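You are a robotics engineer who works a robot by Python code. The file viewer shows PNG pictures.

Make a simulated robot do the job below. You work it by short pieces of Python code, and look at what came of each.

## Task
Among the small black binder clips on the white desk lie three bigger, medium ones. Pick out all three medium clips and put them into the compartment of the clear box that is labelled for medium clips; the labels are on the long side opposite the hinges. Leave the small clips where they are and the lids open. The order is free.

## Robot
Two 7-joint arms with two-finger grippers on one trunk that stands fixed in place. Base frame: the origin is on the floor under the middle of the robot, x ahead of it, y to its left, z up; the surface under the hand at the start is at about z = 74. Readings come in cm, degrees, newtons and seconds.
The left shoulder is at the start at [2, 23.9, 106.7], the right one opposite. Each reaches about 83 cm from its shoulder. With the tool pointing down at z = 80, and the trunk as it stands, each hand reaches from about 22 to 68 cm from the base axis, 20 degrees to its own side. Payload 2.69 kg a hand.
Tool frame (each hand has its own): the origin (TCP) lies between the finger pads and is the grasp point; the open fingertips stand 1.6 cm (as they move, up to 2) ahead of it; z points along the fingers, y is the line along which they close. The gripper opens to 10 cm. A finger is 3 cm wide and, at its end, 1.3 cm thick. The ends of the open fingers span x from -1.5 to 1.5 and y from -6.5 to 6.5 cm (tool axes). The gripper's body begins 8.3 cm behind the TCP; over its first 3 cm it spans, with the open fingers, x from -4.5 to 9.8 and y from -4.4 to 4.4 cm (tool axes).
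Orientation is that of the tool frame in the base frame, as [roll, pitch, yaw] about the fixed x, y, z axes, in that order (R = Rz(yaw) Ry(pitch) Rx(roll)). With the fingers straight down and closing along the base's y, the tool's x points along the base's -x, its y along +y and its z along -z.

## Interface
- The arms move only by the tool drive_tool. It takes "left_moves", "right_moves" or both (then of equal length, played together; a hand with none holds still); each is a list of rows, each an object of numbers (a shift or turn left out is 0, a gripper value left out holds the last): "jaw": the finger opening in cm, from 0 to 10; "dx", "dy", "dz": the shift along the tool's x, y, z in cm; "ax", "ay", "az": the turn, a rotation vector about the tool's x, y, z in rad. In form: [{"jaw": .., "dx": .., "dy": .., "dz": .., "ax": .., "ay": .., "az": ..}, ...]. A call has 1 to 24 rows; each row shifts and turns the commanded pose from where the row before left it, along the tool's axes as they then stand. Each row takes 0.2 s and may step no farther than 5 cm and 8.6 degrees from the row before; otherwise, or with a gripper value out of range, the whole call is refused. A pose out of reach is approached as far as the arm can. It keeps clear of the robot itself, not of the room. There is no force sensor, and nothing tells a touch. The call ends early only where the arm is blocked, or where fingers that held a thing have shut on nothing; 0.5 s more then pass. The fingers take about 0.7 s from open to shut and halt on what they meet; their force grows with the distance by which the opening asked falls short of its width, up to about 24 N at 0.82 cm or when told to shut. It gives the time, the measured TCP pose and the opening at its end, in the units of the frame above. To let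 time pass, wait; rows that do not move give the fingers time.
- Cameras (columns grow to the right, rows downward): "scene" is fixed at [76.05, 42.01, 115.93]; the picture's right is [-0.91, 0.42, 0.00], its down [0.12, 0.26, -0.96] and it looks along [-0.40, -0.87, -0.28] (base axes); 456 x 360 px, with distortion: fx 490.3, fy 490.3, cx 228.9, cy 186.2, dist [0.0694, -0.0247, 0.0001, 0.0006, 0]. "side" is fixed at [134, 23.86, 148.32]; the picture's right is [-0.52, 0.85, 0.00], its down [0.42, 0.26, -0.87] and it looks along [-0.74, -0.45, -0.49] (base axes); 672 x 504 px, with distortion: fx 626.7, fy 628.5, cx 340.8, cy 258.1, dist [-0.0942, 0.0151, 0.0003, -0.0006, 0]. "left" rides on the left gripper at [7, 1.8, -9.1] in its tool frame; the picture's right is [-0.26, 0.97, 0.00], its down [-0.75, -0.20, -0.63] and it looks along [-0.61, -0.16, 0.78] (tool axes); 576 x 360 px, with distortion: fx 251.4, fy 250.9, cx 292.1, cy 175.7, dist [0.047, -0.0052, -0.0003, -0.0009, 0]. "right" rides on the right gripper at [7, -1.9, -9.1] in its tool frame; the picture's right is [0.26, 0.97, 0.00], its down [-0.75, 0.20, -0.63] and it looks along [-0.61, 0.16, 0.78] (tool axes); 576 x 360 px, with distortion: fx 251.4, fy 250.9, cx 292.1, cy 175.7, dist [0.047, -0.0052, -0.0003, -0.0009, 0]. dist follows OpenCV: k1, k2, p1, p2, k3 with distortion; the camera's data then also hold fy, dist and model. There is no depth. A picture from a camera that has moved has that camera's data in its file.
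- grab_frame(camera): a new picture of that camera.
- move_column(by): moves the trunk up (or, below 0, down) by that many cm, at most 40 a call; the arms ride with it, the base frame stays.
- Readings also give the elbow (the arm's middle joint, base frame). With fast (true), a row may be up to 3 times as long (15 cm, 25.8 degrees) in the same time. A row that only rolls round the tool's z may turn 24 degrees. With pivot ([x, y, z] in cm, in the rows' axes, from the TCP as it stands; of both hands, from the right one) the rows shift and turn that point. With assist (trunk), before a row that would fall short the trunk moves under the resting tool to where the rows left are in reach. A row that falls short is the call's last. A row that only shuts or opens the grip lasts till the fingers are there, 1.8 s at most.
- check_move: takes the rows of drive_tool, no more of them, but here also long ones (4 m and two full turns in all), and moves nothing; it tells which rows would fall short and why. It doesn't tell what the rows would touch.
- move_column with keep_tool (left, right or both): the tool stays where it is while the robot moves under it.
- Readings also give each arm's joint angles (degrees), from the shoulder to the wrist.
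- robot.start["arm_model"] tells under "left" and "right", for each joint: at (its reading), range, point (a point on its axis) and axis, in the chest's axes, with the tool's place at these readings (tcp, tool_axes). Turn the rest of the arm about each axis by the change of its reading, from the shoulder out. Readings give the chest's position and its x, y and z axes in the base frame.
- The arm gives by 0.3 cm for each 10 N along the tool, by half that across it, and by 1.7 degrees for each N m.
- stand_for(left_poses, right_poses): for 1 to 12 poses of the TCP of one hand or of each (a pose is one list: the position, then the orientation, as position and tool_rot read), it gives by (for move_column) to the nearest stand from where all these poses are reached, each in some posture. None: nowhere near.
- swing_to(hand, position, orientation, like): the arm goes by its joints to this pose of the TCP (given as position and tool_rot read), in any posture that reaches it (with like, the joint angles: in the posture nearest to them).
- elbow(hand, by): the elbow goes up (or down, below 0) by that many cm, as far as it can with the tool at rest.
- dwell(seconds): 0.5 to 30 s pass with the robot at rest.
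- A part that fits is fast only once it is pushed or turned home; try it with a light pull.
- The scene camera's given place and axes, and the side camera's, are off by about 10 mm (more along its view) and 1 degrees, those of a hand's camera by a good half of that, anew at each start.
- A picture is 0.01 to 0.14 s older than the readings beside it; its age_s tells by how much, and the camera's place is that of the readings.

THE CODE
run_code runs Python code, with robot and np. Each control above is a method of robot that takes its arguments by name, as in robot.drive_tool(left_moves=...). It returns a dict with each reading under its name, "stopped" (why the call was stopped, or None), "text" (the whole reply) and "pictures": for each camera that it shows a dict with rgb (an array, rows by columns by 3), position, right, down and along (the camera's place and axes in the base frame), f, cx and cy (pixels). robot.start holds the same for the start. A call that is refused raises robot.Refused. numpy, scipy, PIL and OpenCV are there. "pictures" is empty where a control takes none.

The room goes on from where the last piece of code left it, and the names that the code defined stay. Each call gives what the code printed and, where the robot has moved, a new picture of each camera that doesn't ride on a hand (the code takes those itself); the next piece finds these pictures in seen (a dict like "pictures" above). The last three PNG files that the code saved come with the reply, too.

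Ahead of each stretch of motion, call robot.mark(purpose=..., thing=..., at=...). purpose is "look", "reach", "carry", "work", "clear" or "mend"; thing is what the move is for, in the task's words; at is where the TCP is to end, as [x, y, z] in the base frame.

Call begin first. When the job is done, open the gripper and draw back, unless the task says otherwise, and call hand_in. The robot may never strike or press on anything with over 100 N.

Request:
begin()

```text
The code runs in /workdir/runs/start0.
time: 0.0
left_position: [43.08, -0.18, 106.49]
left_tool_rot: [-180.0, 0.1, 180.0]
left_opening: 9.99
left_joint angles: [125.5, 10.7, 80.1, 83.2, 123.8, 91.7, -110.0]
left_elbow: [28.69, 26.87, 125.1]
right_position: [40.2, -42.74, 102.8]
right_tool_rot: [179.9, 0.1, 180.0]
right_opening: 9.98
right_joint angles: [163.9, 10.9, -24.3, 100.6, -2.8, -59.5, -25.0]
right_elbow: [13.34, -31.17, 136.09]
trunk travel left (down, up): [-29.4, 39.6]
chest position: [1.92, -0.07, 106.66]
chest axes: [[0.9999, 0.0001, -0.0173], [-0.0001, 1.0, 0.0001], [0.0173, -0.0001, 0.9999]]
at 0 s; pictures: scene, side
```

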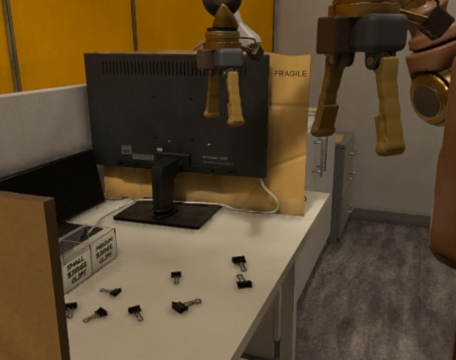

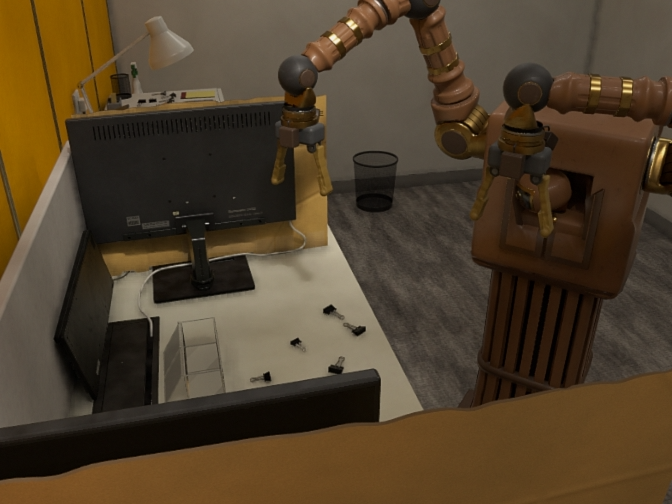

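```python
import cv2, numpy as np
from PIL import Image
print(robot.start.keys())
print(robot.start['arm_model'])
P0={}
for c in ['scene','side','left','right']:
    r=robot.grab_frame(camera=c)
    P0[c]=r['pictures'][c]
    print(c,{k:v for k,v in P0[c].items() if k!='rgb'})
def save(img,name,s=2,box=None):
    if box: img=img[box[1]:box[3],box[0]:box[2]]
    Image.fromarray(cv2.resize(np.ascontiguousarray(img),None,fx=s,fy=s,interpolation=cv2.INTER_CUBIC)).save(name)
save(P0['scene']['rgb'],'a.png',5,(40,200,290,350))
save(P0['left']['rgb'],'b.png',2)
save(P0['right']['rgb'],'c.png',2)
```

```text
dict_keys(['stopped', 'text', 'time', 'left_position', 'left_tool_rot', 'left_opening', 'left_joint angles', 'left_elbow', 'right_position', 'right_tool_rot', 'right_opening', 'right_joint angles', 'right_elbow', 'trunk travel left (down, up)', 'chest position', 'chest axes', 'pictures', 'arm_model'])
{'left': {'at': [125.53, 10.72, 80.14, 83.24, 123.85, 91.65, -109.96], 'range': [[-66.0, 170.0], [-23.0, 147.0], [-147.0, 147.0], [2.0, 144.0], [-164.0, 164.0], [-115.0, 115.0], [-172.0, 172.0]], 'point': [[0.16, 16.98, 0.04], [0.16, 23.89, 0.04], [7.79, 25.69, 5.7], [26.35, 27.02, 18.81], [31.83, 18.96, 20.92], [38.71, -0.05, 21.74], [38.91, -0.05, 16.25]], 'axis': [[0.0, -1.0, 0.0001], [-0.5951, 0.0, 0.8037], [-0.7896, -0.1861, -0.5847], [0.5607, 0.1682, -0.8108], [-0.3404, 0.9394, -0.0405], [0.9392, 0.3417, 0.0334], [-0.0354, -0.0004, 0.9994]], 'slides': [False, False, False, False, False, False, False], 'tcp': [39.44, -0.04, 1.26], 'tool_axes': [[-0.9994, -0.0004, -0.0354], [-0.0004, 1.0, 0.0003], [0.0354, 0.0004, -0.9994]]}, 'right': {'at': [163.91, 10.92, -24.33, 100.56, -2.8, -59.53, -24.98], 'range': [[-66.0, 170.0], [-23.0, 147.0], [-147.0, 147.0], [2.0, 144.0], [-164.0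, 164.0], [-115.0, 115.0], [-172.0, 172.0]], 'point': [[0.16, -16.97, 0.05], [0.16, -23.88, 0.05], [2.63, -25.71, 9.21], [10.95, -31.18, 29.68], [19.76, -35.4, 27.69], [35.9, -42.75, 17.95], [36.09, -42.74, 12.45]], 'axis': [[0.0, -1.0, 0.0001], [0.9655, 0.0, -0.2606], [0.2559, -0.1894, 0.948], [0.4427, 0.8947, 0.0593], [0.798, -0.363, -0.4812], [-0.4222, -0.9064, -0.0164], [0.0339, 0.0023, -0.9994]], 'slides': [False, False, False, False, False, False, False], 'tcp': [36.6, -42.7, -2.54], 'tool_axes': [[-0.9994, 0.0002, -0.0339], [0.0002, 1.0, 0.0023], [0.0339, 0.0023, -0.9994]]}}
scene {'position': array([ 76.05,  42.01, 115.93]), 'right': array([-0.9086,  0.4178,  0.    ]), 'down': array([ 0.1183,  0.2573, -0.9591]), 'along': array([-0.4007, -0.8714, -0.2832]), 'f': 490.3, 'cx': 228.9, 'cy': 186.2, 'fy': 490.3, 'dist': array([ 0.0694, -0.0247,  0.0001,  0.0006,  0.    ]), 'model': 'radial', 'age_s': 0.107}
side {'position': array([134.  ,  23.86, 148.32]), 'right': array([-0.5189,  0.8549,  0.    ]), 'down': array([ 0.4202,  0.255 , -0.8709]), 'along': array([-0.7445, -0.4519, -0.4915]), 'f': 626.7, 'cx': 340.8, 'cy': 258.1, 'fy': 628.5, 'dist': array([-0.0942,  0.0151,  0.0003, -0.0006,  0.    ]), 'model': 'radial', 'age_s': 0.096}
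left {'position': array([ 36.03,   1.7 , 115.66]), 'right': array([ 2.571e-01,  9.664e-01, -5.000e-04]), 'down': array([ 0.7498, -0.1991,  0.6309]), 'along': array([ 0.6096, -0.1626, -0.7758]), 'f': 251.4, 'cx': 292.1, 'cy': 175.7, 'fy': 250.9, 'dist': array([ 0.047 , -0.0052, -0.0003, -0.0009,  0.    ]), 'model': 'radial', 'age_s': 0.116}
right {'position': array([ 33.23, -44.58, 111.96]), 'right': array([-0.2575,  0.9663,  0.003 ]), 'down': array([0.7513, 0.1983, 0.6295]), 'along': array([ 0.6076,  0.1643, -0.7771]), 'f': 251.4, 'cx': 292.1, 'cy': 175.7, 'fy': 250.9, 'dist': array([ 0.047 , -0.0052, -0.0003, -0.0009,  0.    ]), 'model': 'radial', 'age_s': 0.106}
at 0 s; pictures: a.png, b.png, c.png
```

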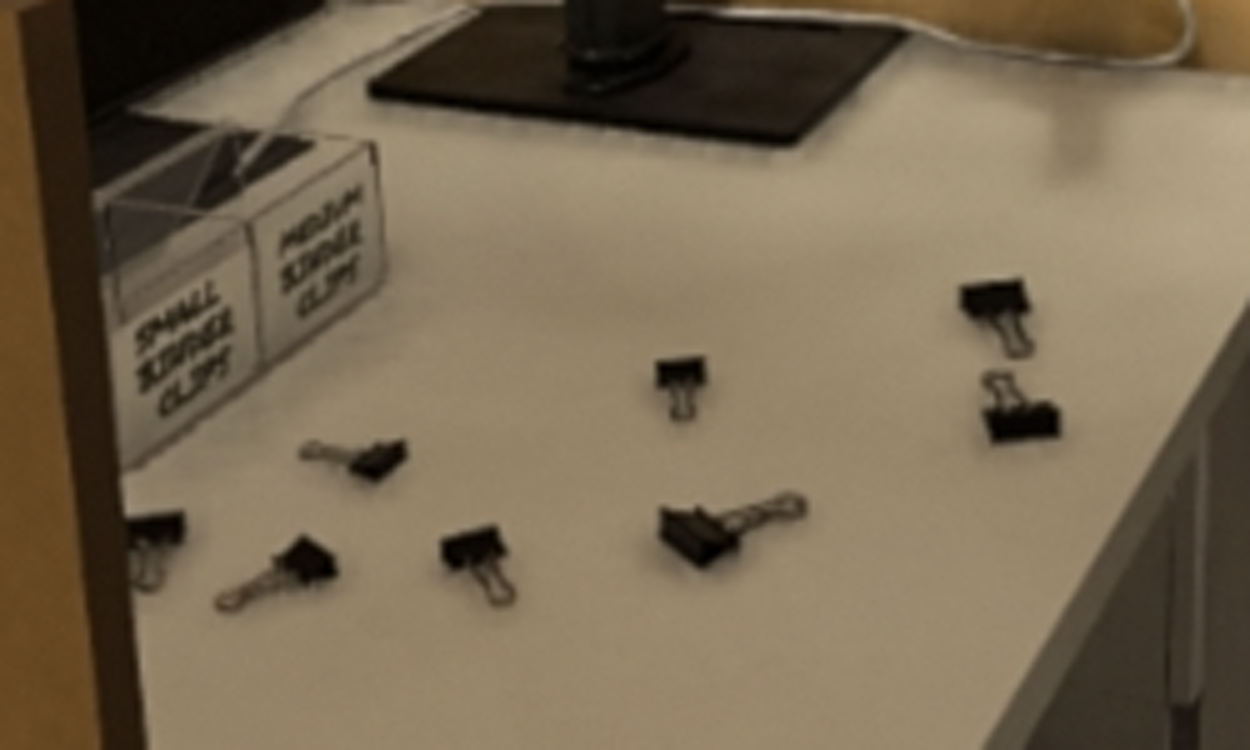

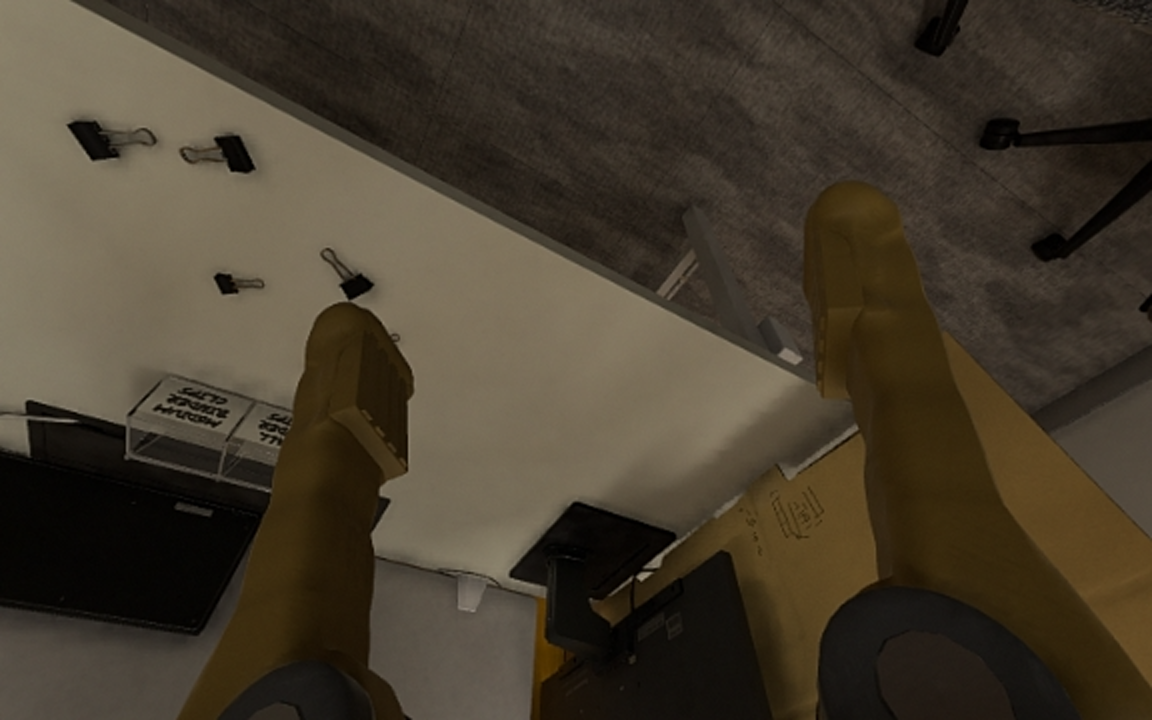

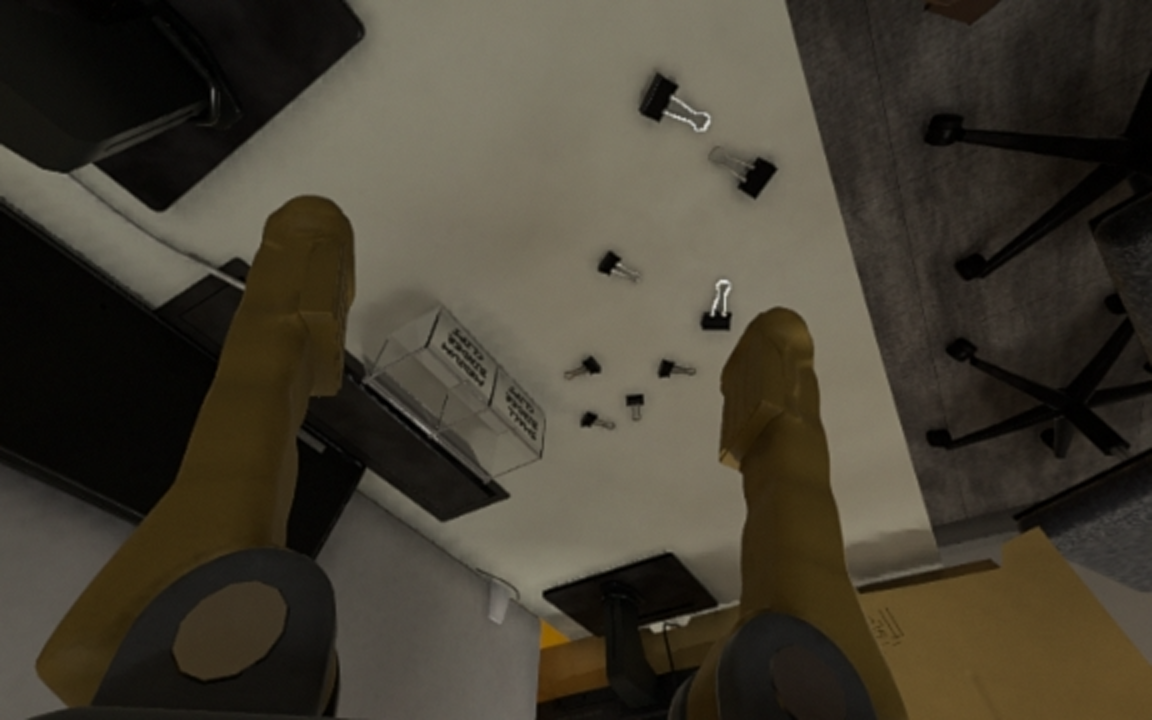

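```python
from scipy.spatial.transform import Rotation as Rot
def K(p): return np.array([[p['f'],0,p['cx']],[0,p['fy'],p['cy']],[0,0,1.]])
def Rc(p): return np.array([p['right'],p['down'],p['along']]).T
def ray(p,uv):
    n=cv2.undistortPoints(np.array([[uv]],float),K(p),np.array(p['dist']))[0,0]
    d=Rc(p)@np.array([n[0],n[1],1.]); return np.array(p['position'],float),d/np.linalg.norm(d)
def onz(p,uv,z):
    o,d=ray(p,uv); return o+d*(z-o[2])/d[2]
def proj(p,X):
    X=np.atleast_2d(np.array(X,float)); Y=(X-p['position'])@np.linalg.inv(Rc(p)).T
    return cv2.projectPoints(Y,np.zeros(3),np.zeros(3),K(p),np.array(p['dist']))[0][:,0]
def tri(obs):
    A=np.zeros((3,3));b=np.zeros(3)
    for p,uv in obs:
        o,d=ray(p,uv);M=np.eye(3)-np.outer(d,d);A+=M;b+=M@o
    X=np.linalg.solve(A,b)
    return X,[np.round(proj(p,X)[0]-uv,1) for p,uv in obs]
def zoom(p,name,box,s,gain=1.5,step=10):
    img=p['rgb'] if isinstance(p,dict) else p
    im=cv2.resize(np.ascontiguousarray(img[box[1]:box[3],box[0]:box[2]]),None,fx=s,fy=s,interpolation=cv2.INTER_CUBIC)
    im=np.clip(255*(im/255.*gain)**0.8,0,255).astype(np.uint8)
    for u in range((box[0]//step+1)*step,box[2],step):
        x=int((u-box[0]+.5)*s); cv2.line(im,(x,0),(x,8),(255,0,0),1); cv2.putText(im,str(u),(x-12,20),0,0.4,(255,0,0),1)
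    for v in range((box[1]//step+1)*step,box[3],step):
        y=int((v-box[1]+.5)*s); cv2.line(im,(0,y),(8,y),(255,0,0),1); cv2.putText(im,str(v),(10,y+4),0,0.4,(255,0,0),1)
    Image.fromarray(im).save(name)
np.set_printoptions(precision=2,suppress=True)
zoom(P0['right'],'a.png',(260,20,420,230),6)
zoom(P0['left'],'b.png',(20,40,220,260),6,2)
zoom(P0['side'],'c.png',(150,290,390,410),6)
```

```text
at 0 s; pictures: a.png, b.png, c.png
```

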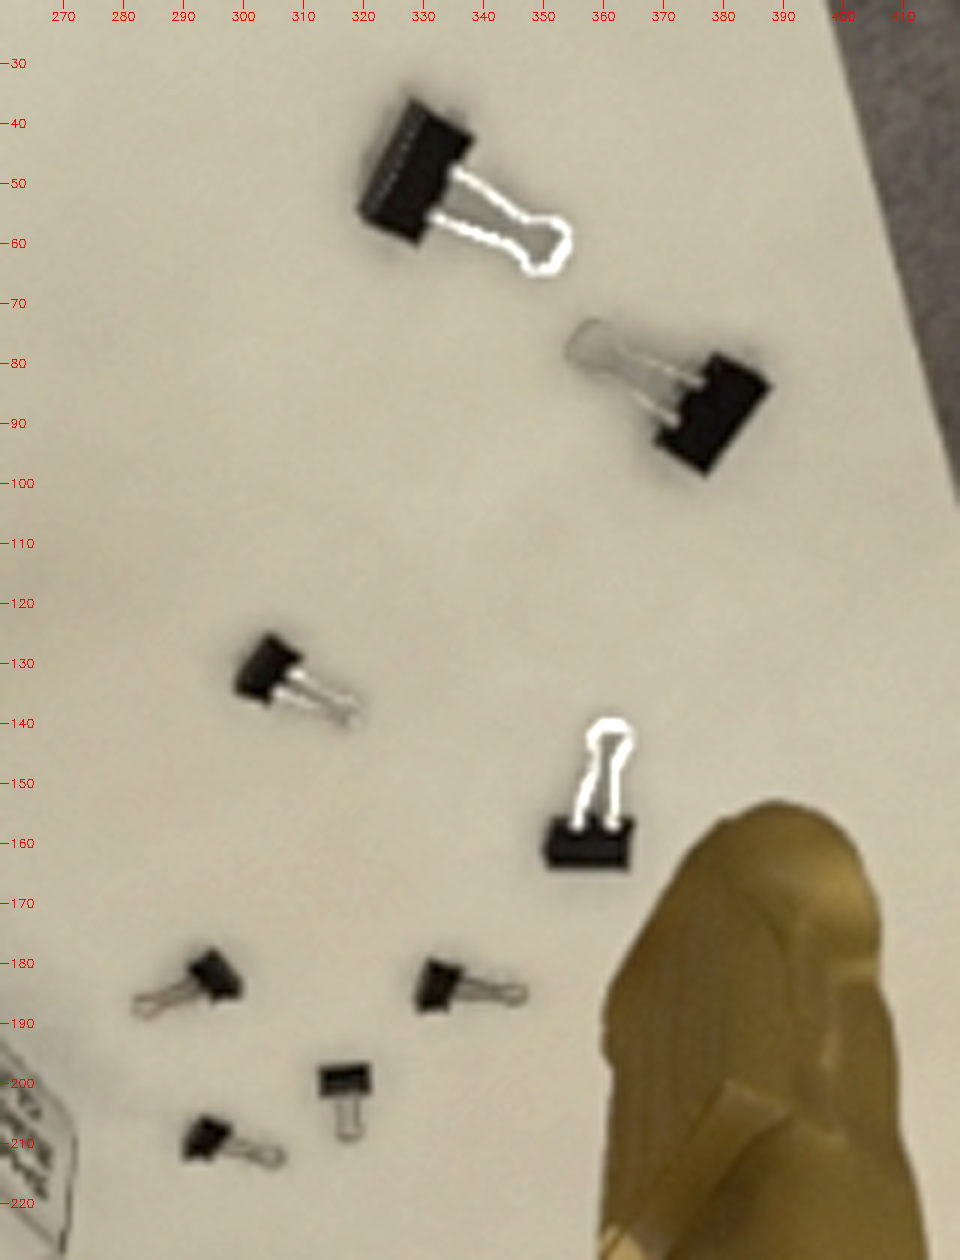

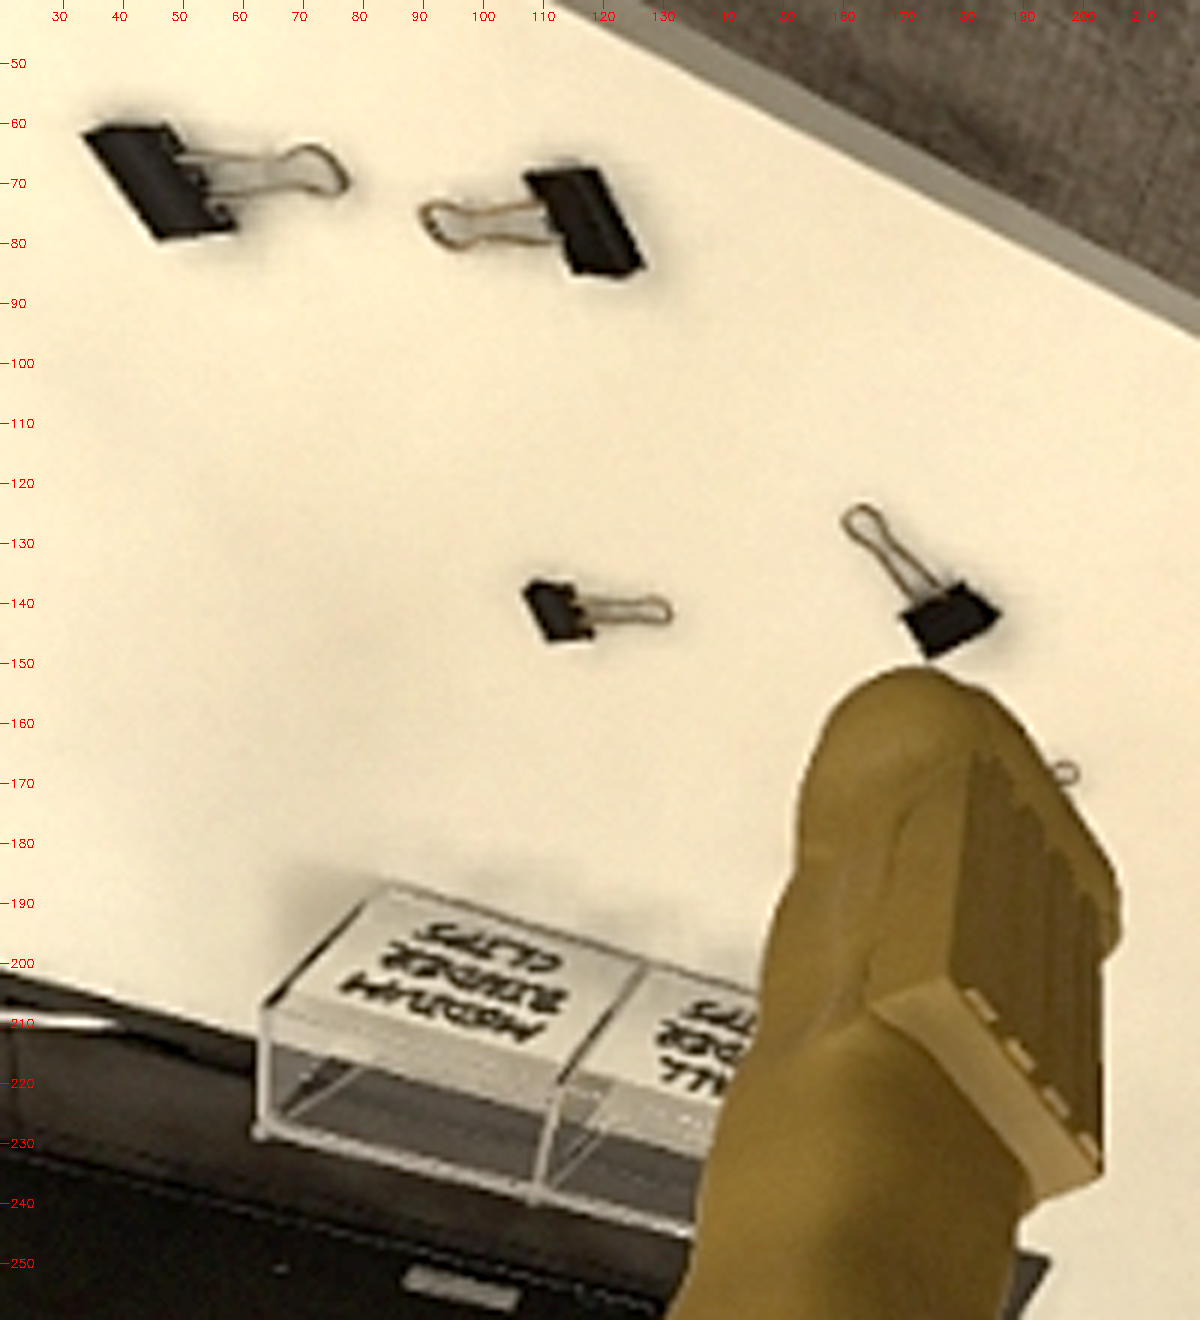

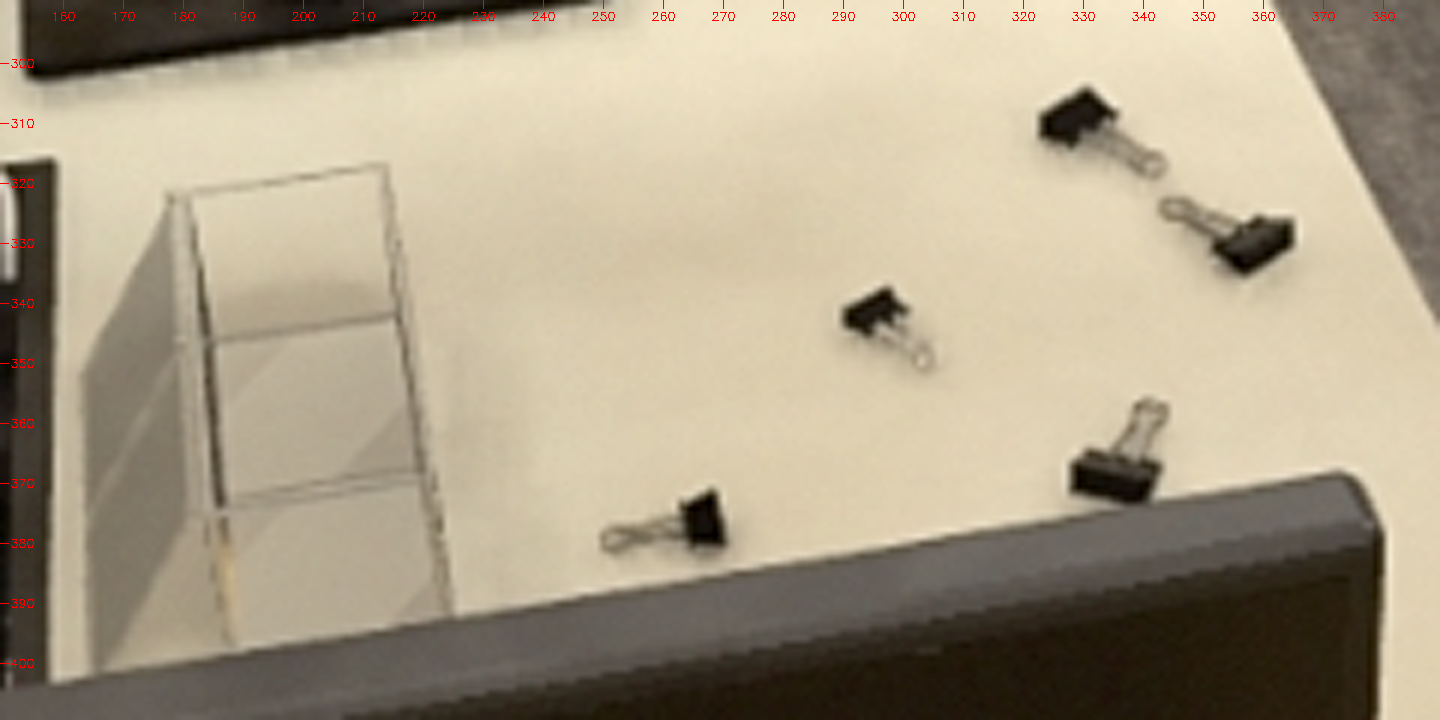

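```python
S,D,L,R_=P0['scene'],P0['side'],P0['left'],P0['right']
def sc(x,y): return (40+x/5-.5,200+y/5-.5)
obs={
'A':[(R_,(329,48)),(L,(46.5,69.5)),(D,(329,309)),(S,sc(995,300))],
'B':[(R_,(378,88)),(L,(117,76.5)),(D,(358.5,330)),(S,sc(1022,422))],
'C':[(R_,(357.3,160)),(L,(177.5,142.7)),(D,(335.3,369)),(S,sc(697,537))],
's1':[(R_,(304,131)),(L,(112.3,141.2)),(D,(295,341.3)),(S,sc(681,373))],
's2':[(R_,(295.5,182)),(D,(266.7,376.3)),(S,sc(380,461))],
's3':[(R_,(332.5,183.7)),(S,sc(474,549))],
's4':[(R_,(317,199.3)),(S,sc(308,561))],
's5':[(R_,(294,209)),(S,sc(155,529))],
'At':[(R_,(353.7,61.7)),(L,(76.5,67.7)),(D,(343,318)),(S,sc(1022,354))],
'Bt':[(R_,(355,75)),(L,(90,76.5)),(D,(343.5,323.5)),(S,sc(996,374))],
'Ct':[(R_,(361.5,139.7)),(L,(161.3,124.5)),(D,(341.7,356.3)),(S,sc(803,502))],
}
for k,o in obs.items(): print(k,*tri(o), [onz(p,uv,74.7)[:2] for p,uv in o])
zoom(R_,'a.png',(165,135,290,255),8,1.8)
zoom(S,'b.png',(45,210,135,305),10,1.6)
zoom(D,'c.png',(0,60,450,440),3,1.6,20)
```

```text
A [ 38.98 -37.1   74.14] [array([ 5.2, -6.6]), array([6.5, 0.5]), array([-1.2, -8.3]), array([-6.3,  5.5])] [array([ 39.8 , -37.59]), array([ 38.65, -37.43]), array([ 42.23, -34.73]), array([ 37.29, -37.75])]
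B [ 42.28 -27.99  73.92] [array([ 5.5, -5.3]), array([4.7, 0.3]), array([-1.8, -8.1]), array([-6.8,  6.4])] [array([ 43.  , -28.73]), array([ 41.96, -28.09]), array([ 45.46, -25.76]), array([ 40.81, -28.27])]
C [ 55.28 -25.55  73.97] [array([ 3.8, -3.8]), array([ 2.7, -0.7]), array([-1.9, -9.1]), array([-8.3,  6.5])] [array([ 55.8 , -26.22]), array([ 54.95, -25.63]), array([ 58.1 , -23.38]), array([ 53.82, -25.68])]
s1 [ 52.01 -36.83  74.02] [array([ 3.3, -4.4]), array([ 3.5, -0.7]), array([-0.9, -9. ]), array([-7.3,  5.2])] [array([ 52.59, -37.26]), array([ 51.72, -36.9 ]), array([ 55.07, -34.44]), array([ 50.55, -36.94])]
s2 [ 63.45 -35.09  73.79] [array([ 3. , -3.5]), array([-0.3, -8.8]), array([-8.4,  6.5])] [array([ 63.72, -35.65]), array([ 66.27, -32.84]), array([ 61.99, -35.04])]
s3 [ 61.14 -28.46  75.  ] [array([ 2.7, -3.3]), array([-4.7, -2.1])] [array([ 62.3 , -28.54]), array([ 60.51, -28.02])]
s4 [ 65.95 -30.06  74.98] [array([ 2.2, -3. ]), array([-4.1, -2.3])] [array([ 67.12, -30.11]), array([ 65.42, -29.56])]
s5 [ 69.94 -33.92  75.07] [array([ 1.6, -2.5]), array([-3.2, -2.1])] [array([ 71.12, -33.95]), array([ 69.5 , -33.67])]
At [ 39.82 -33.05  73.74] [array([ 5.1, -6.1]), array([5.7, 0.7]), array([-1.1, -8.4]), array([-6.6,  6.1])] [array([ 40.54, -33.69]), array([ 39.45, -32.98]), array([ 43.51, -30.54]), array([ 38.43, -33.07])]
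Bt [ 41.4  -32.07  73.7 ] [array([ 5.3, -6.1]), array([5.7, 0.5]), array([-1.6, -8.7]), array([-6.9,  6.2])] [array([ 42.13, -32.78]), array([ 41.  , -32.04]), array([ 45.11, -29.46]), array([ 40.03, -32.  ])]
Ct [ 51.25 -26.51  73.75] [array([ 4.2, -4. ]), array([ 2.5, -0.5]), array([-1.5, -8.3]), array([-8. ,  6.4])] [array([ 51.7, -27.3]), array([ 50.88, -26.34]), array([ 54.33, -24.3 ]), array([ 49.9 , -26.31])]
at 0 s; pictures: a.png, b.png, c.png
```

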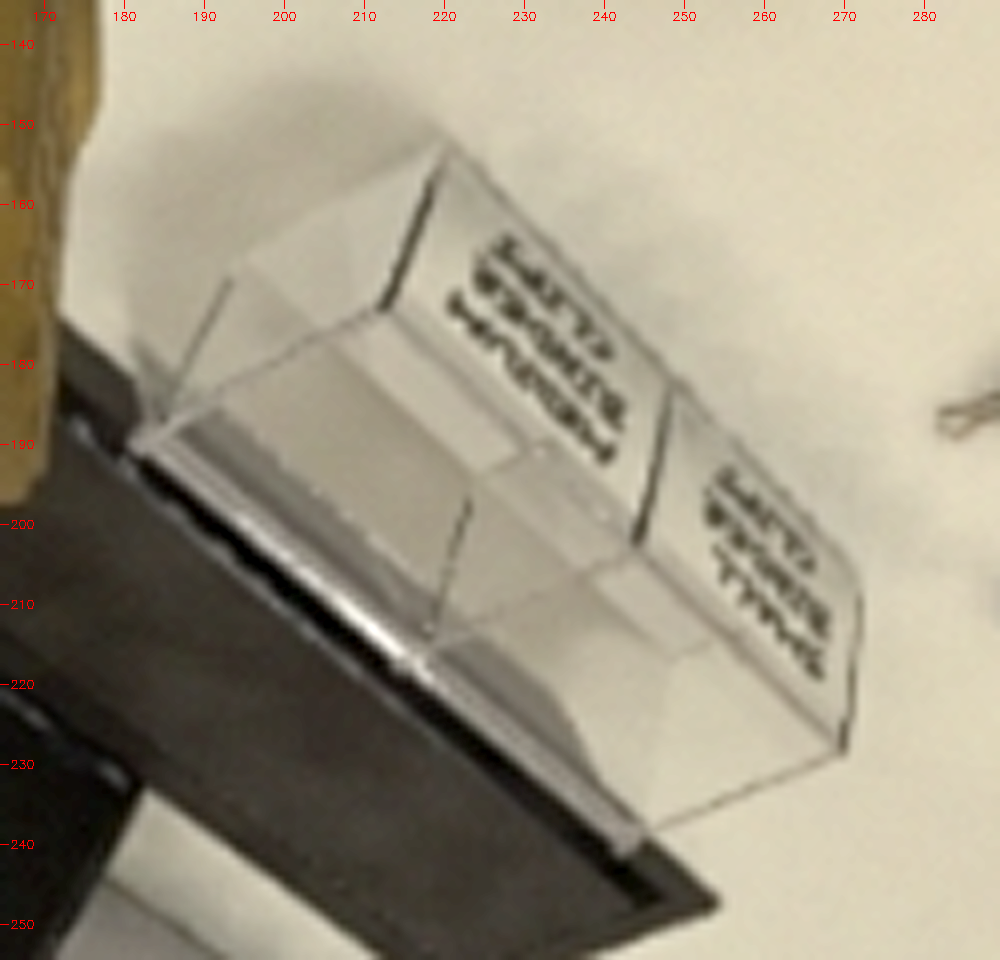

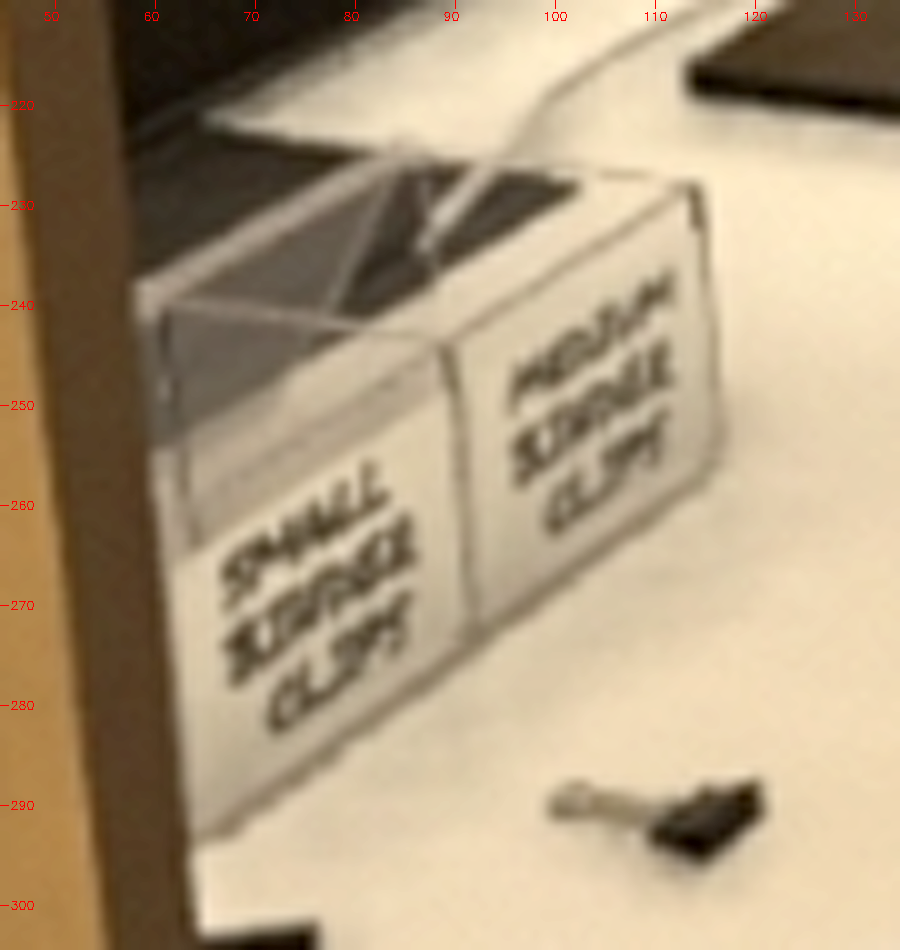

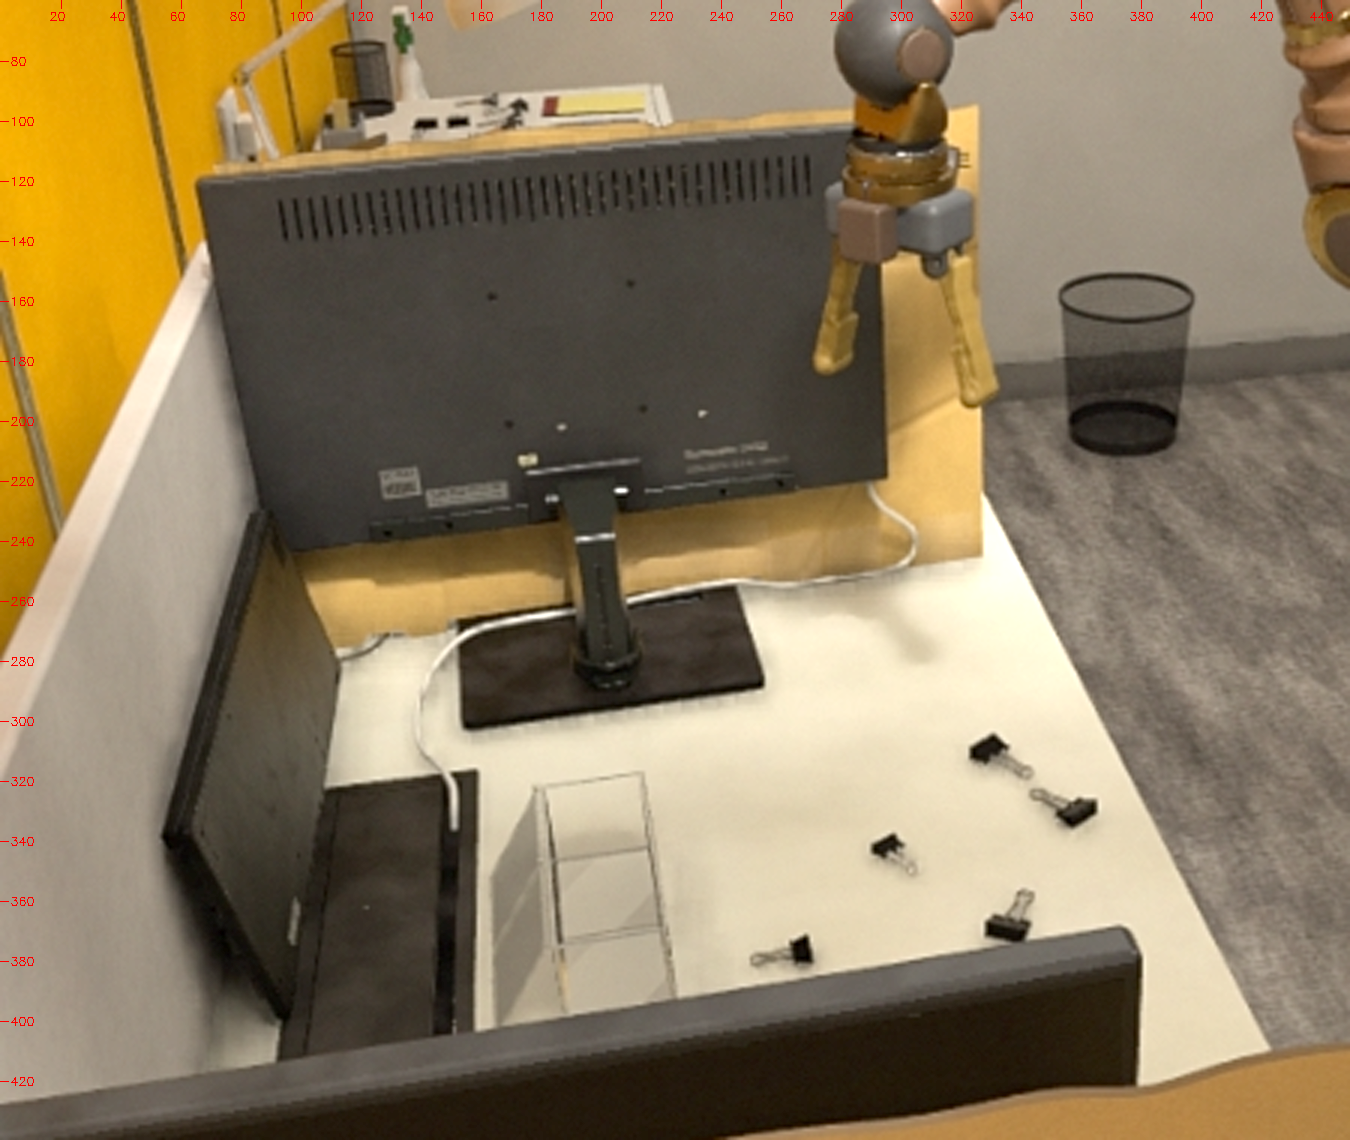

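```python
from scipy.optimize import least_squares
for c in P0: P0[c]['name']=c
obs.update({
'FT0':[(R_,(212.3,173.5)),(L,(64,207)),(D,(213.5,317)),(S,(114,228))],
'FT1':[(R_,(244.3,202.5)),(L,(112.7,220)),(D,(220,368.5)),(S,(89,243.5))],
'BT0':[(R_,(184,188)),(L,(63.5,227)),(D,(181,321.5)),(S,(86.5,225.5))],
'BT1':[(R_,(218,215)),(L,(109,238)),(D,(186,374.3)),(S,(61,239.5))],
'FB0':[(R_,(220.3,152.5)),(L,(84,186.5)),(D,(215.5,342)),(S,(116.5,257))],
'FB1':[(R_,(248.7,181.5)),(L,(127,199.5)),(S,(92.3,274))],
'm0':[(R_,(182,17)),(D,(254,288)),(S,sc(795,143))],
'm1':[(R_,(80,105)),(D,(154.5,302)),(S,sc(370,97))],
})
names=['scene','side','left','right']
def corr(p,c):
    q=dict(p); R0=Rc(p); U,_,Vt=np.linalg.svd(R0); R0=U@Vt
    R1=R0@Rot.from_rotvec(c[3:]).as_matrix()
    q['position']=np.array(p['position'])+R0@c[:3]; q['right'],q['down'],q['along']=R1.T
    return q
def BA(obs,zpri={},verbose=True):
    keys=list(obs); X0=np.array([tri(obs[k])[0] for k in keys])
    sig=np.array([[.7,.7,1.2,.012,.012,.012]]*2+[[.35,.35,.5,.007,.007,.007]]*2)
    def f(x):
        C=x[:24].reshape(4,6); X=x[24:].reshape(-1,3); r=[(C/sig).ravel()]; cache={}
        for k,Xk in zip(keys,X):
            for p,uv in obs[k]:
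                if id(p) not in cache: cache[id(p)]=corr(p,C[names.index(p['name'])])
                r.append((proj(cache[id(p)],Xk)[0]-uv)/0.7)
            if k in zpri: r.append([(Xk[2]-zpri[k][0])/zpri[k][1]])
        return np.concatenate(r)
    s=least_squares(f,np.r_[np.zeros(24),X0.ravel()],x_scale='jac')
    C=dict(zip(names,s.x[:24].reshape(4,6))); X=dict(zip(keys,s.x[24:].reshape(-1,3)))
    sd=np.sqrt(np.diag(np.linalg.inv(s.jac.T@s.jac)))
    if verbose:
        print('rms',np.sqrt(np.mean(s.fun**2)))
        for n in names: print(n,C[n][:3],np.degrees(C[n][3:]))
        for i,k in enumerate(keys): print(k,X[k],sd[24+3*i:27+3*i])
    return C,X
CC,XX=BA(obs,{'FB0':(74,0.5)})
Sc,Dc,Lc,Rr=[corr(P0[n],CC[n]) for n in names]
# widths
for k,a,b,z in [('A',(338,42),(329,60),74.7),('B',(388,83.7),(377,98.7),75.3),('C',(350.3,164),(364.3,164),75.3),('s1',(304,125),(298.5,134),74.7),('s4',(312.7,197.5),(321,196.7),74.5)]:
    pa,pb=onz(Rr,a,z),onz(Rr,b,z); print(k,np.linalg.norm(pa-pb),np.degrees(np.arctan2(*(pb-pa)[1::-1])))
# monitors
print('mon lower right',tri([(Dc,(295,219)),(Sc,(267,177))]))
print('mon upper left',tri([(Dc,(66,119)),(Sc,(84,54))]))
print('tablet top far',tri([(Dc,(86,230)),(Sc,(93,150))]))
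print('tablet top near',tri([(Dc,(58,339)),(Lc,(99,316))]))
print('near mon top',tri([(Dc,(376,370)),(Lc,(99,316))]))
```

```text
rms 2.8950757938668317
scene [-1.04  2.06 -1.98] [ 0.9  -0.48 -1.45]
side [-0.72 -4.43  0.68] [-1.24  0.25  1.37]
left [0.01 0.17 0.9 ] [ 1.29  0.36 -1.09]
right [ 0.47 -0.22 -0.21] [ 0.63 -0.03 -0.47]
A [ 39.07 -37.4   74.22] [0.34 0.35 0.35]
B [ 42.27 -28.31  73.86] [0.33 0.33 0.34]
C [ 55.28 -25.74  73.66] [0.34 0.32 0.33]
s1 [ 52.17 -36.99  73.84] [0.35 0.35 0.34]
s2 [ 63.56 -35.53  73.64] [0.37 0.36 0.34]
s3 [ 62.2  -27.88  73.34] [0.36 0.36 0.35]
s4 [ 67.23 -29.43  73.2 ] [0.38 0.37 0.35]
s5 [ 71.44 -33.36  73.19] [0.4  0.39 0.36]
At [ 39.86 -33.35  73.78] [0.34 0.34 0.35]
Bt [ 41.43 -32.39  73.71] [0.34 0.33 0.35]
Ct [ 51.25 -26.71  73.52] [0.34 0.32 0.34]
FT0 [ 60.6  -50.09  79.75] [0.37 0.39 0.33]
FT1 [ 67.09 -44.16  78.11] [0.38 0.38 0.33]
BT0 [ 65.19 -54.43  79.73] [0.39 0.42 0.34]
BT1 [ 71.65 -48.42  78.16] [0.4  0.4  0.34]
FB0 [ 60.51 -50.31  73.6 ] [0.38 0.41 0.35]
FB1 [ 66.3  -44.24  73.05] [0.39 0.4  0.36]
m0 [ 40.67 -56.31  74.47] [0.37 0.43 0.39]
m1 [ 56.82 -71.14  74.48] [0.41 0.54 0.41]
A 2.384209951013769 -8.847115656645212
B 2.4280778874246915 -11.253905184236368
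C 2.4897592307556096 105.28713160103928
s1 1.865529511411388 -12.49649896945485
s4 1.691690282962035 113.03306923080827
mon lower right (array([ 24.21, -55.02,  85.19]), [array([ 0.9, -2.6]), array([-1.6,  2.3])])
mon upper left (array([ 59.09, -84.74, 113.65]), [array([-1.9,  7.1]), array([ 2.9, -5.2])])
tablet top far (array([ 58.23, -87.59,  88.62]), [array([-0.7,  3.2]), array([ 1.5, -2.3])])
tablet top near (array([ 87.37, -58.74,  88.61]), [array([4. , 8.9]), array([-7.8,  6.1])])
near mon top (array([ 62.87, -18.18,  95.58]), [array([-25.7, -62.9]), array([ 97.4, -52.2])])
at 0 s; pictures: none, as the robot has not moved
```

```python
obs.update({
'FT1':[(R_,(244.3,202.5)),(L,(112.7,220)),(D,(216.3,341.7)),(S,(89,243.5))],
'BT1':[(R_,(218,215)),(L,(109,238)),(D,(183.5,346.3)),(S,(61,239.5))],
'FT2':[(R_,(270,228.5)),(D,(219.7,369.5))],
'BT2':[(R_,(245.5,238.5)),(D,(185,375))],
'FB0':[(R_,(220.3,152.5)),(L,(84,186.5)),(S,(116.5,257))],
})
CC,XX=BA(obs,{'FB0':(74,0.5)})
Sc,Dc,Lc,Rr=[corr(P0[n],CC[n]) for n in names]
for k in obs: print(k,[np.round(proj(corr(p,CC[p['name']]),XX[k])[0]-uv,1) for p,uv in obs[k]])
for k,a,b,z in [('A',(338,42),(329,60),74.3),('B',(388,83.7),(377,98.7),75.),('C',(350.3,164),(364.3,164),75.),('s1',(304,125),(298.5,134),74.5),('s4',(312.7,197.5),(321,196.7),74.5)]:
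    pa,pb=onz(Rr,a,z),onz(Rr,b,z); print(k,np.linalg.norm(pa-pb),np.degrees(np.arctan2(*(pb-pa)[1::-1])))
print('mon lower right',tri([(Dc,(295,219)),(Sc,(267,177))]))
print('mon upper left',tri([(Dc,(66,119)),(Sc,(84,54))]))
print('tablet top far',tri([(Dc,(86,230)),(Sc,(93,150))]))
print('tablet top near',tri([(Dc,(58,339)),(Lc,(99,316))]))
```

```text
rms 0.44010976727773626
scene [-0.21  0.44 -0.87] [-0.13 -0.85  0.44]
side [ 0.08 -0.08  0.23] [ 0.78 -0.3  -0.06]
left [-0.11  0.26  0.62] [-0.01  0.31  0.07]
right [ 0.23 -0.16 -0.76] [-0.05  0.11  0.13]
A [ 39.34 -37.28  74.42] [0.34 0.35 0.35]
B [ 42.63 -28.12  74.27] [0.33 0.32 0.34]
C [ 55.64 -25.57  74.31] [0.34 0.32 0.33]
s1 [ 52.44 -36.91  74.27] [0.35 0.35 0.34]
s2 [ 63.89 -35.24  74.19] [0.37 0.36 0.34]
s3 [ 62.34 -27.96  74.31] [0.36 0.36 0.34]
s4 [ 67.29 -29.58  74.3 ] [0.38 0.37 0.35]
s5 [ 71.42 -33.56  74.38] [0.39 0.38 0.35]
At [ 40.17 -33.19  74.07] [0.34 0.34 0.35]
Bt [ 41.75 -32.23  74.04] [0.33 0.33 0.35]
Ct [ 51.61 -26.55  74.09] [0.34 0.32 0.33]
FT0 [ 60.68 -50.27  80.07] [0.37 0.39 0.33]
FT1 [ 66.38 -44.39  79.98] [0.38 0.37 0.32]
BT0 [ 65.26 -54.67  80.05] [0.39 0.42 0.34]
BT1 [ 70.79 -48.59  80.12] [0.4  0.39 0.33]
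FB0 [ 60.67 -50.33  73.93] [0.38 0.41 0.35]
FB1 [ 66.3  -44.34  74.01] [0.39 0.4  0.36]
m0 [ 40.82 -56.42  74.46] [0.37 0.43 0.39]
m1 [ 57.03 -71.47  74.39] [0.41 0.54 0.41]
FT2 [ 72.29 -38.44  80.04] [0.4  0.37 0.34]
BT2 [ 76.59 -42.6   80.04] [0.42 0.39 0.35]
A [array([-0.2,  0.3]), array([-0.1, -0. ]), array([-0. ,  0.1]), array([0.5, 0. ])]
B [array([0.1, 0.1]), array([-0.1, -0. ]), array([-0.3,  0.3]), array([ 0.2, -0.1])]
C [array([ 0.3, -0.4]), array([0.3, 0.1]), array([-0.3, -0.2]), array([-0.2, -0.1])]
s1 [array([-0.1, -0. ]), array([-0. ,  0.2]), array([0.1, 0. ]), array([0.1, 0.1])]
s2 [array([ 0.1, -0.1]), array([ 0. , -0.2]), array([-0.2,  0.1])]
s3 [array([ 0.1, -0.2]), array([-0.1, -0.1])]
s4 [array([ 0.1, -0.2]), array([-0.1, -0.1])]
s5 [array([-0.1,  0.2]), array([0.2, 0.1])]
At [array([-0.2,  0.2]), array([-0.1,  0.1]), array([ 0.3, -0. ]), array([0.3, 0.2])]
Bt [array([ 0.1, -0.2]), array([0.2, 0.2]), array([-0.2, -0.4]), array([0.1, 0.1])]
Ct [array([ 0.3, -0.1]), array([-0.3,  0. ]), array([0.1, 0.4]), array([-0.3, -0.1])]
FT0 [array([ 0.3, -0.3]), array([-0.2,  0.5]), array([-0.1,  0. ]), array([-0. ,  0.2])]
FT1 [array([-0.4,  0.4]), array([-0.4,  0.4]), array([0.5, 0.1]), array([0.1, 0.8])]
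BT0 [array([0.3, 0.2]), array([ 0.1, -0.7]), array([-0.6,  0.2]), array([ 0.3, -0.7])]
BT1 [array([0.1, 0.6]), array([-0.1, -0.7]), array([-0.3, -0.2]), array([0.1, 0.2])]
FB0 [array([ 0. , -0.4]), array([ 0.3, -0.1]), array([-0.2, -0.6])]
FB1 [array([-0.2, -0.1]), array([0.3, 0.1]), array([ 0.2, -0.1])]
m0 [array([ 0.2, -0.2]), array([ 0.2, -0.3]), array([-0.8,  0.1])]
m1 [array([ 0. , -0.1]), array([0.1, 0. ]), array([-0.2, -0.1])]
FT2 [array([-0.6,  0.2]), array([0.5, 0.2])]
BT2 [array([-0.1,  0. ]), array([0.1, 0. ])]
A 2.4515073462419124 -9.131183617216095
B 2.49996450521431 -11.442051214170808
C 2.5775361002324275 104.5533336390302
s1 1.9173142937126384 -12.769023867737909
s4 1.734147707647078 112.27821070407794
mon lower right (array([ 22.26, -57.76,  83.93]), [array([ 0.1, -0.5]), array([-0.2,  0.4])])
mon upper left (array([ 57.47, -89.57, 112.73]), [array([-0.3,  1.1]), array([ 0.4, -0.8])])
tablet top far (array([ 57.73, -89.86,  87.77]), [array([ 0.1, -0.7]), array([-0.3,  0.5])])
tablet top near (array([ 87.84, -59.32,  88.1 ]), [array([-0.2, -0.4]), array([ 0.4, -0.3])])
at 0 s; pictures: none, as the robot has not moved
```

```python
def Rpsi(psi,tilt=0,tdir=None):
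    R=Rot.from_euler('z',psi,degrees=True)*Rot.from_matrix(np.diag([-1,1,-1.]))
    if tilt:
        a=np.radians(psi if tdir is None else tdir)
        ax=np.array([np.sin(a),-np.cos(a),0])
        R=Rot.from_rotvec(ax*np.radians(tilt))*R
    return R
print(Rpsi(-44,28).as_matrix())
def eul(R): return R.as_euler('xyz',degrees=True)
def pose(r): return np.array(r['right_position'],float),Rot.from_euler('xyz',r['right_tool_rot'],degrees=True)
def rows_from(p,R,traj):
    rows=[]
    for q,Q,j in traj:
        d=R.inv().apply(np.array(q)-p); a=(R.inv()*Q).as_rotvec()
        row=dict(dx=float(d[0]),dy=float(d[1]),dz=float(d[2]),ax=float(a[0]),ay=float(a[1]),az=float(a[2]))
        if j is not None: row['jaw']=float(j)
        rows.append(row); p,R=np.array(q,float),Q
    return rows
cur=robot.start
p0,R0=pose(cur)
BC=np.mean([XX[k] for k in ['FT0','FT1','BT0','BT1']],0); print(BC)
for t in [20,24,28,32]:
    tr=[([39.3,-37.3,84],Rpsi(-100),5),([39.3,-37.3,76],Rpsi(-100),5),([39.3,-37.3,86],Rpsi(-100),5),([BC[0]-1,BC[1]+1,85],Rpsi(-44,t),5),([BC[0],BC[1],78.5],Rpsi(-44,t),5),([BC[0]-1,BC[1]+1,85],Rpsi(-44,t),5),([55.6,-25.6,84],Rpsi(14.5),5),([55.6,-25.6,76],Rpsi(14.5),5)]
    print(t,robot.check_move(right_moves=rows_from(p0,R0,tr))['text'])
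zoom(S,'a.png',(290,0,456,170),6,1.8)
zoom(D,'b.png',(460,100,580,245),7,1.8)
zoom(P0['right'],'c.png',(0,80,576,360),3,2,20)
```

```text
[[-0.64  0.69  0.34]
 [ 0.61  0.72 -0.33]
 [-0.47  0.   -0.88]]
[ 65.78 -49.48  80.05]
20 right hand would fall short: row 5 (row 5: the arm is stretched; short by 1.0 cm and 0.0 degrees; another posture of the arm reaches the last pose; with assist the robot looks for a place from which the rows are in reach)
24 every row is in reach
28 every row is in reach
32 every row is in reach
at 0 s; pictures: scene, side, a.png, b.png, c.png
```

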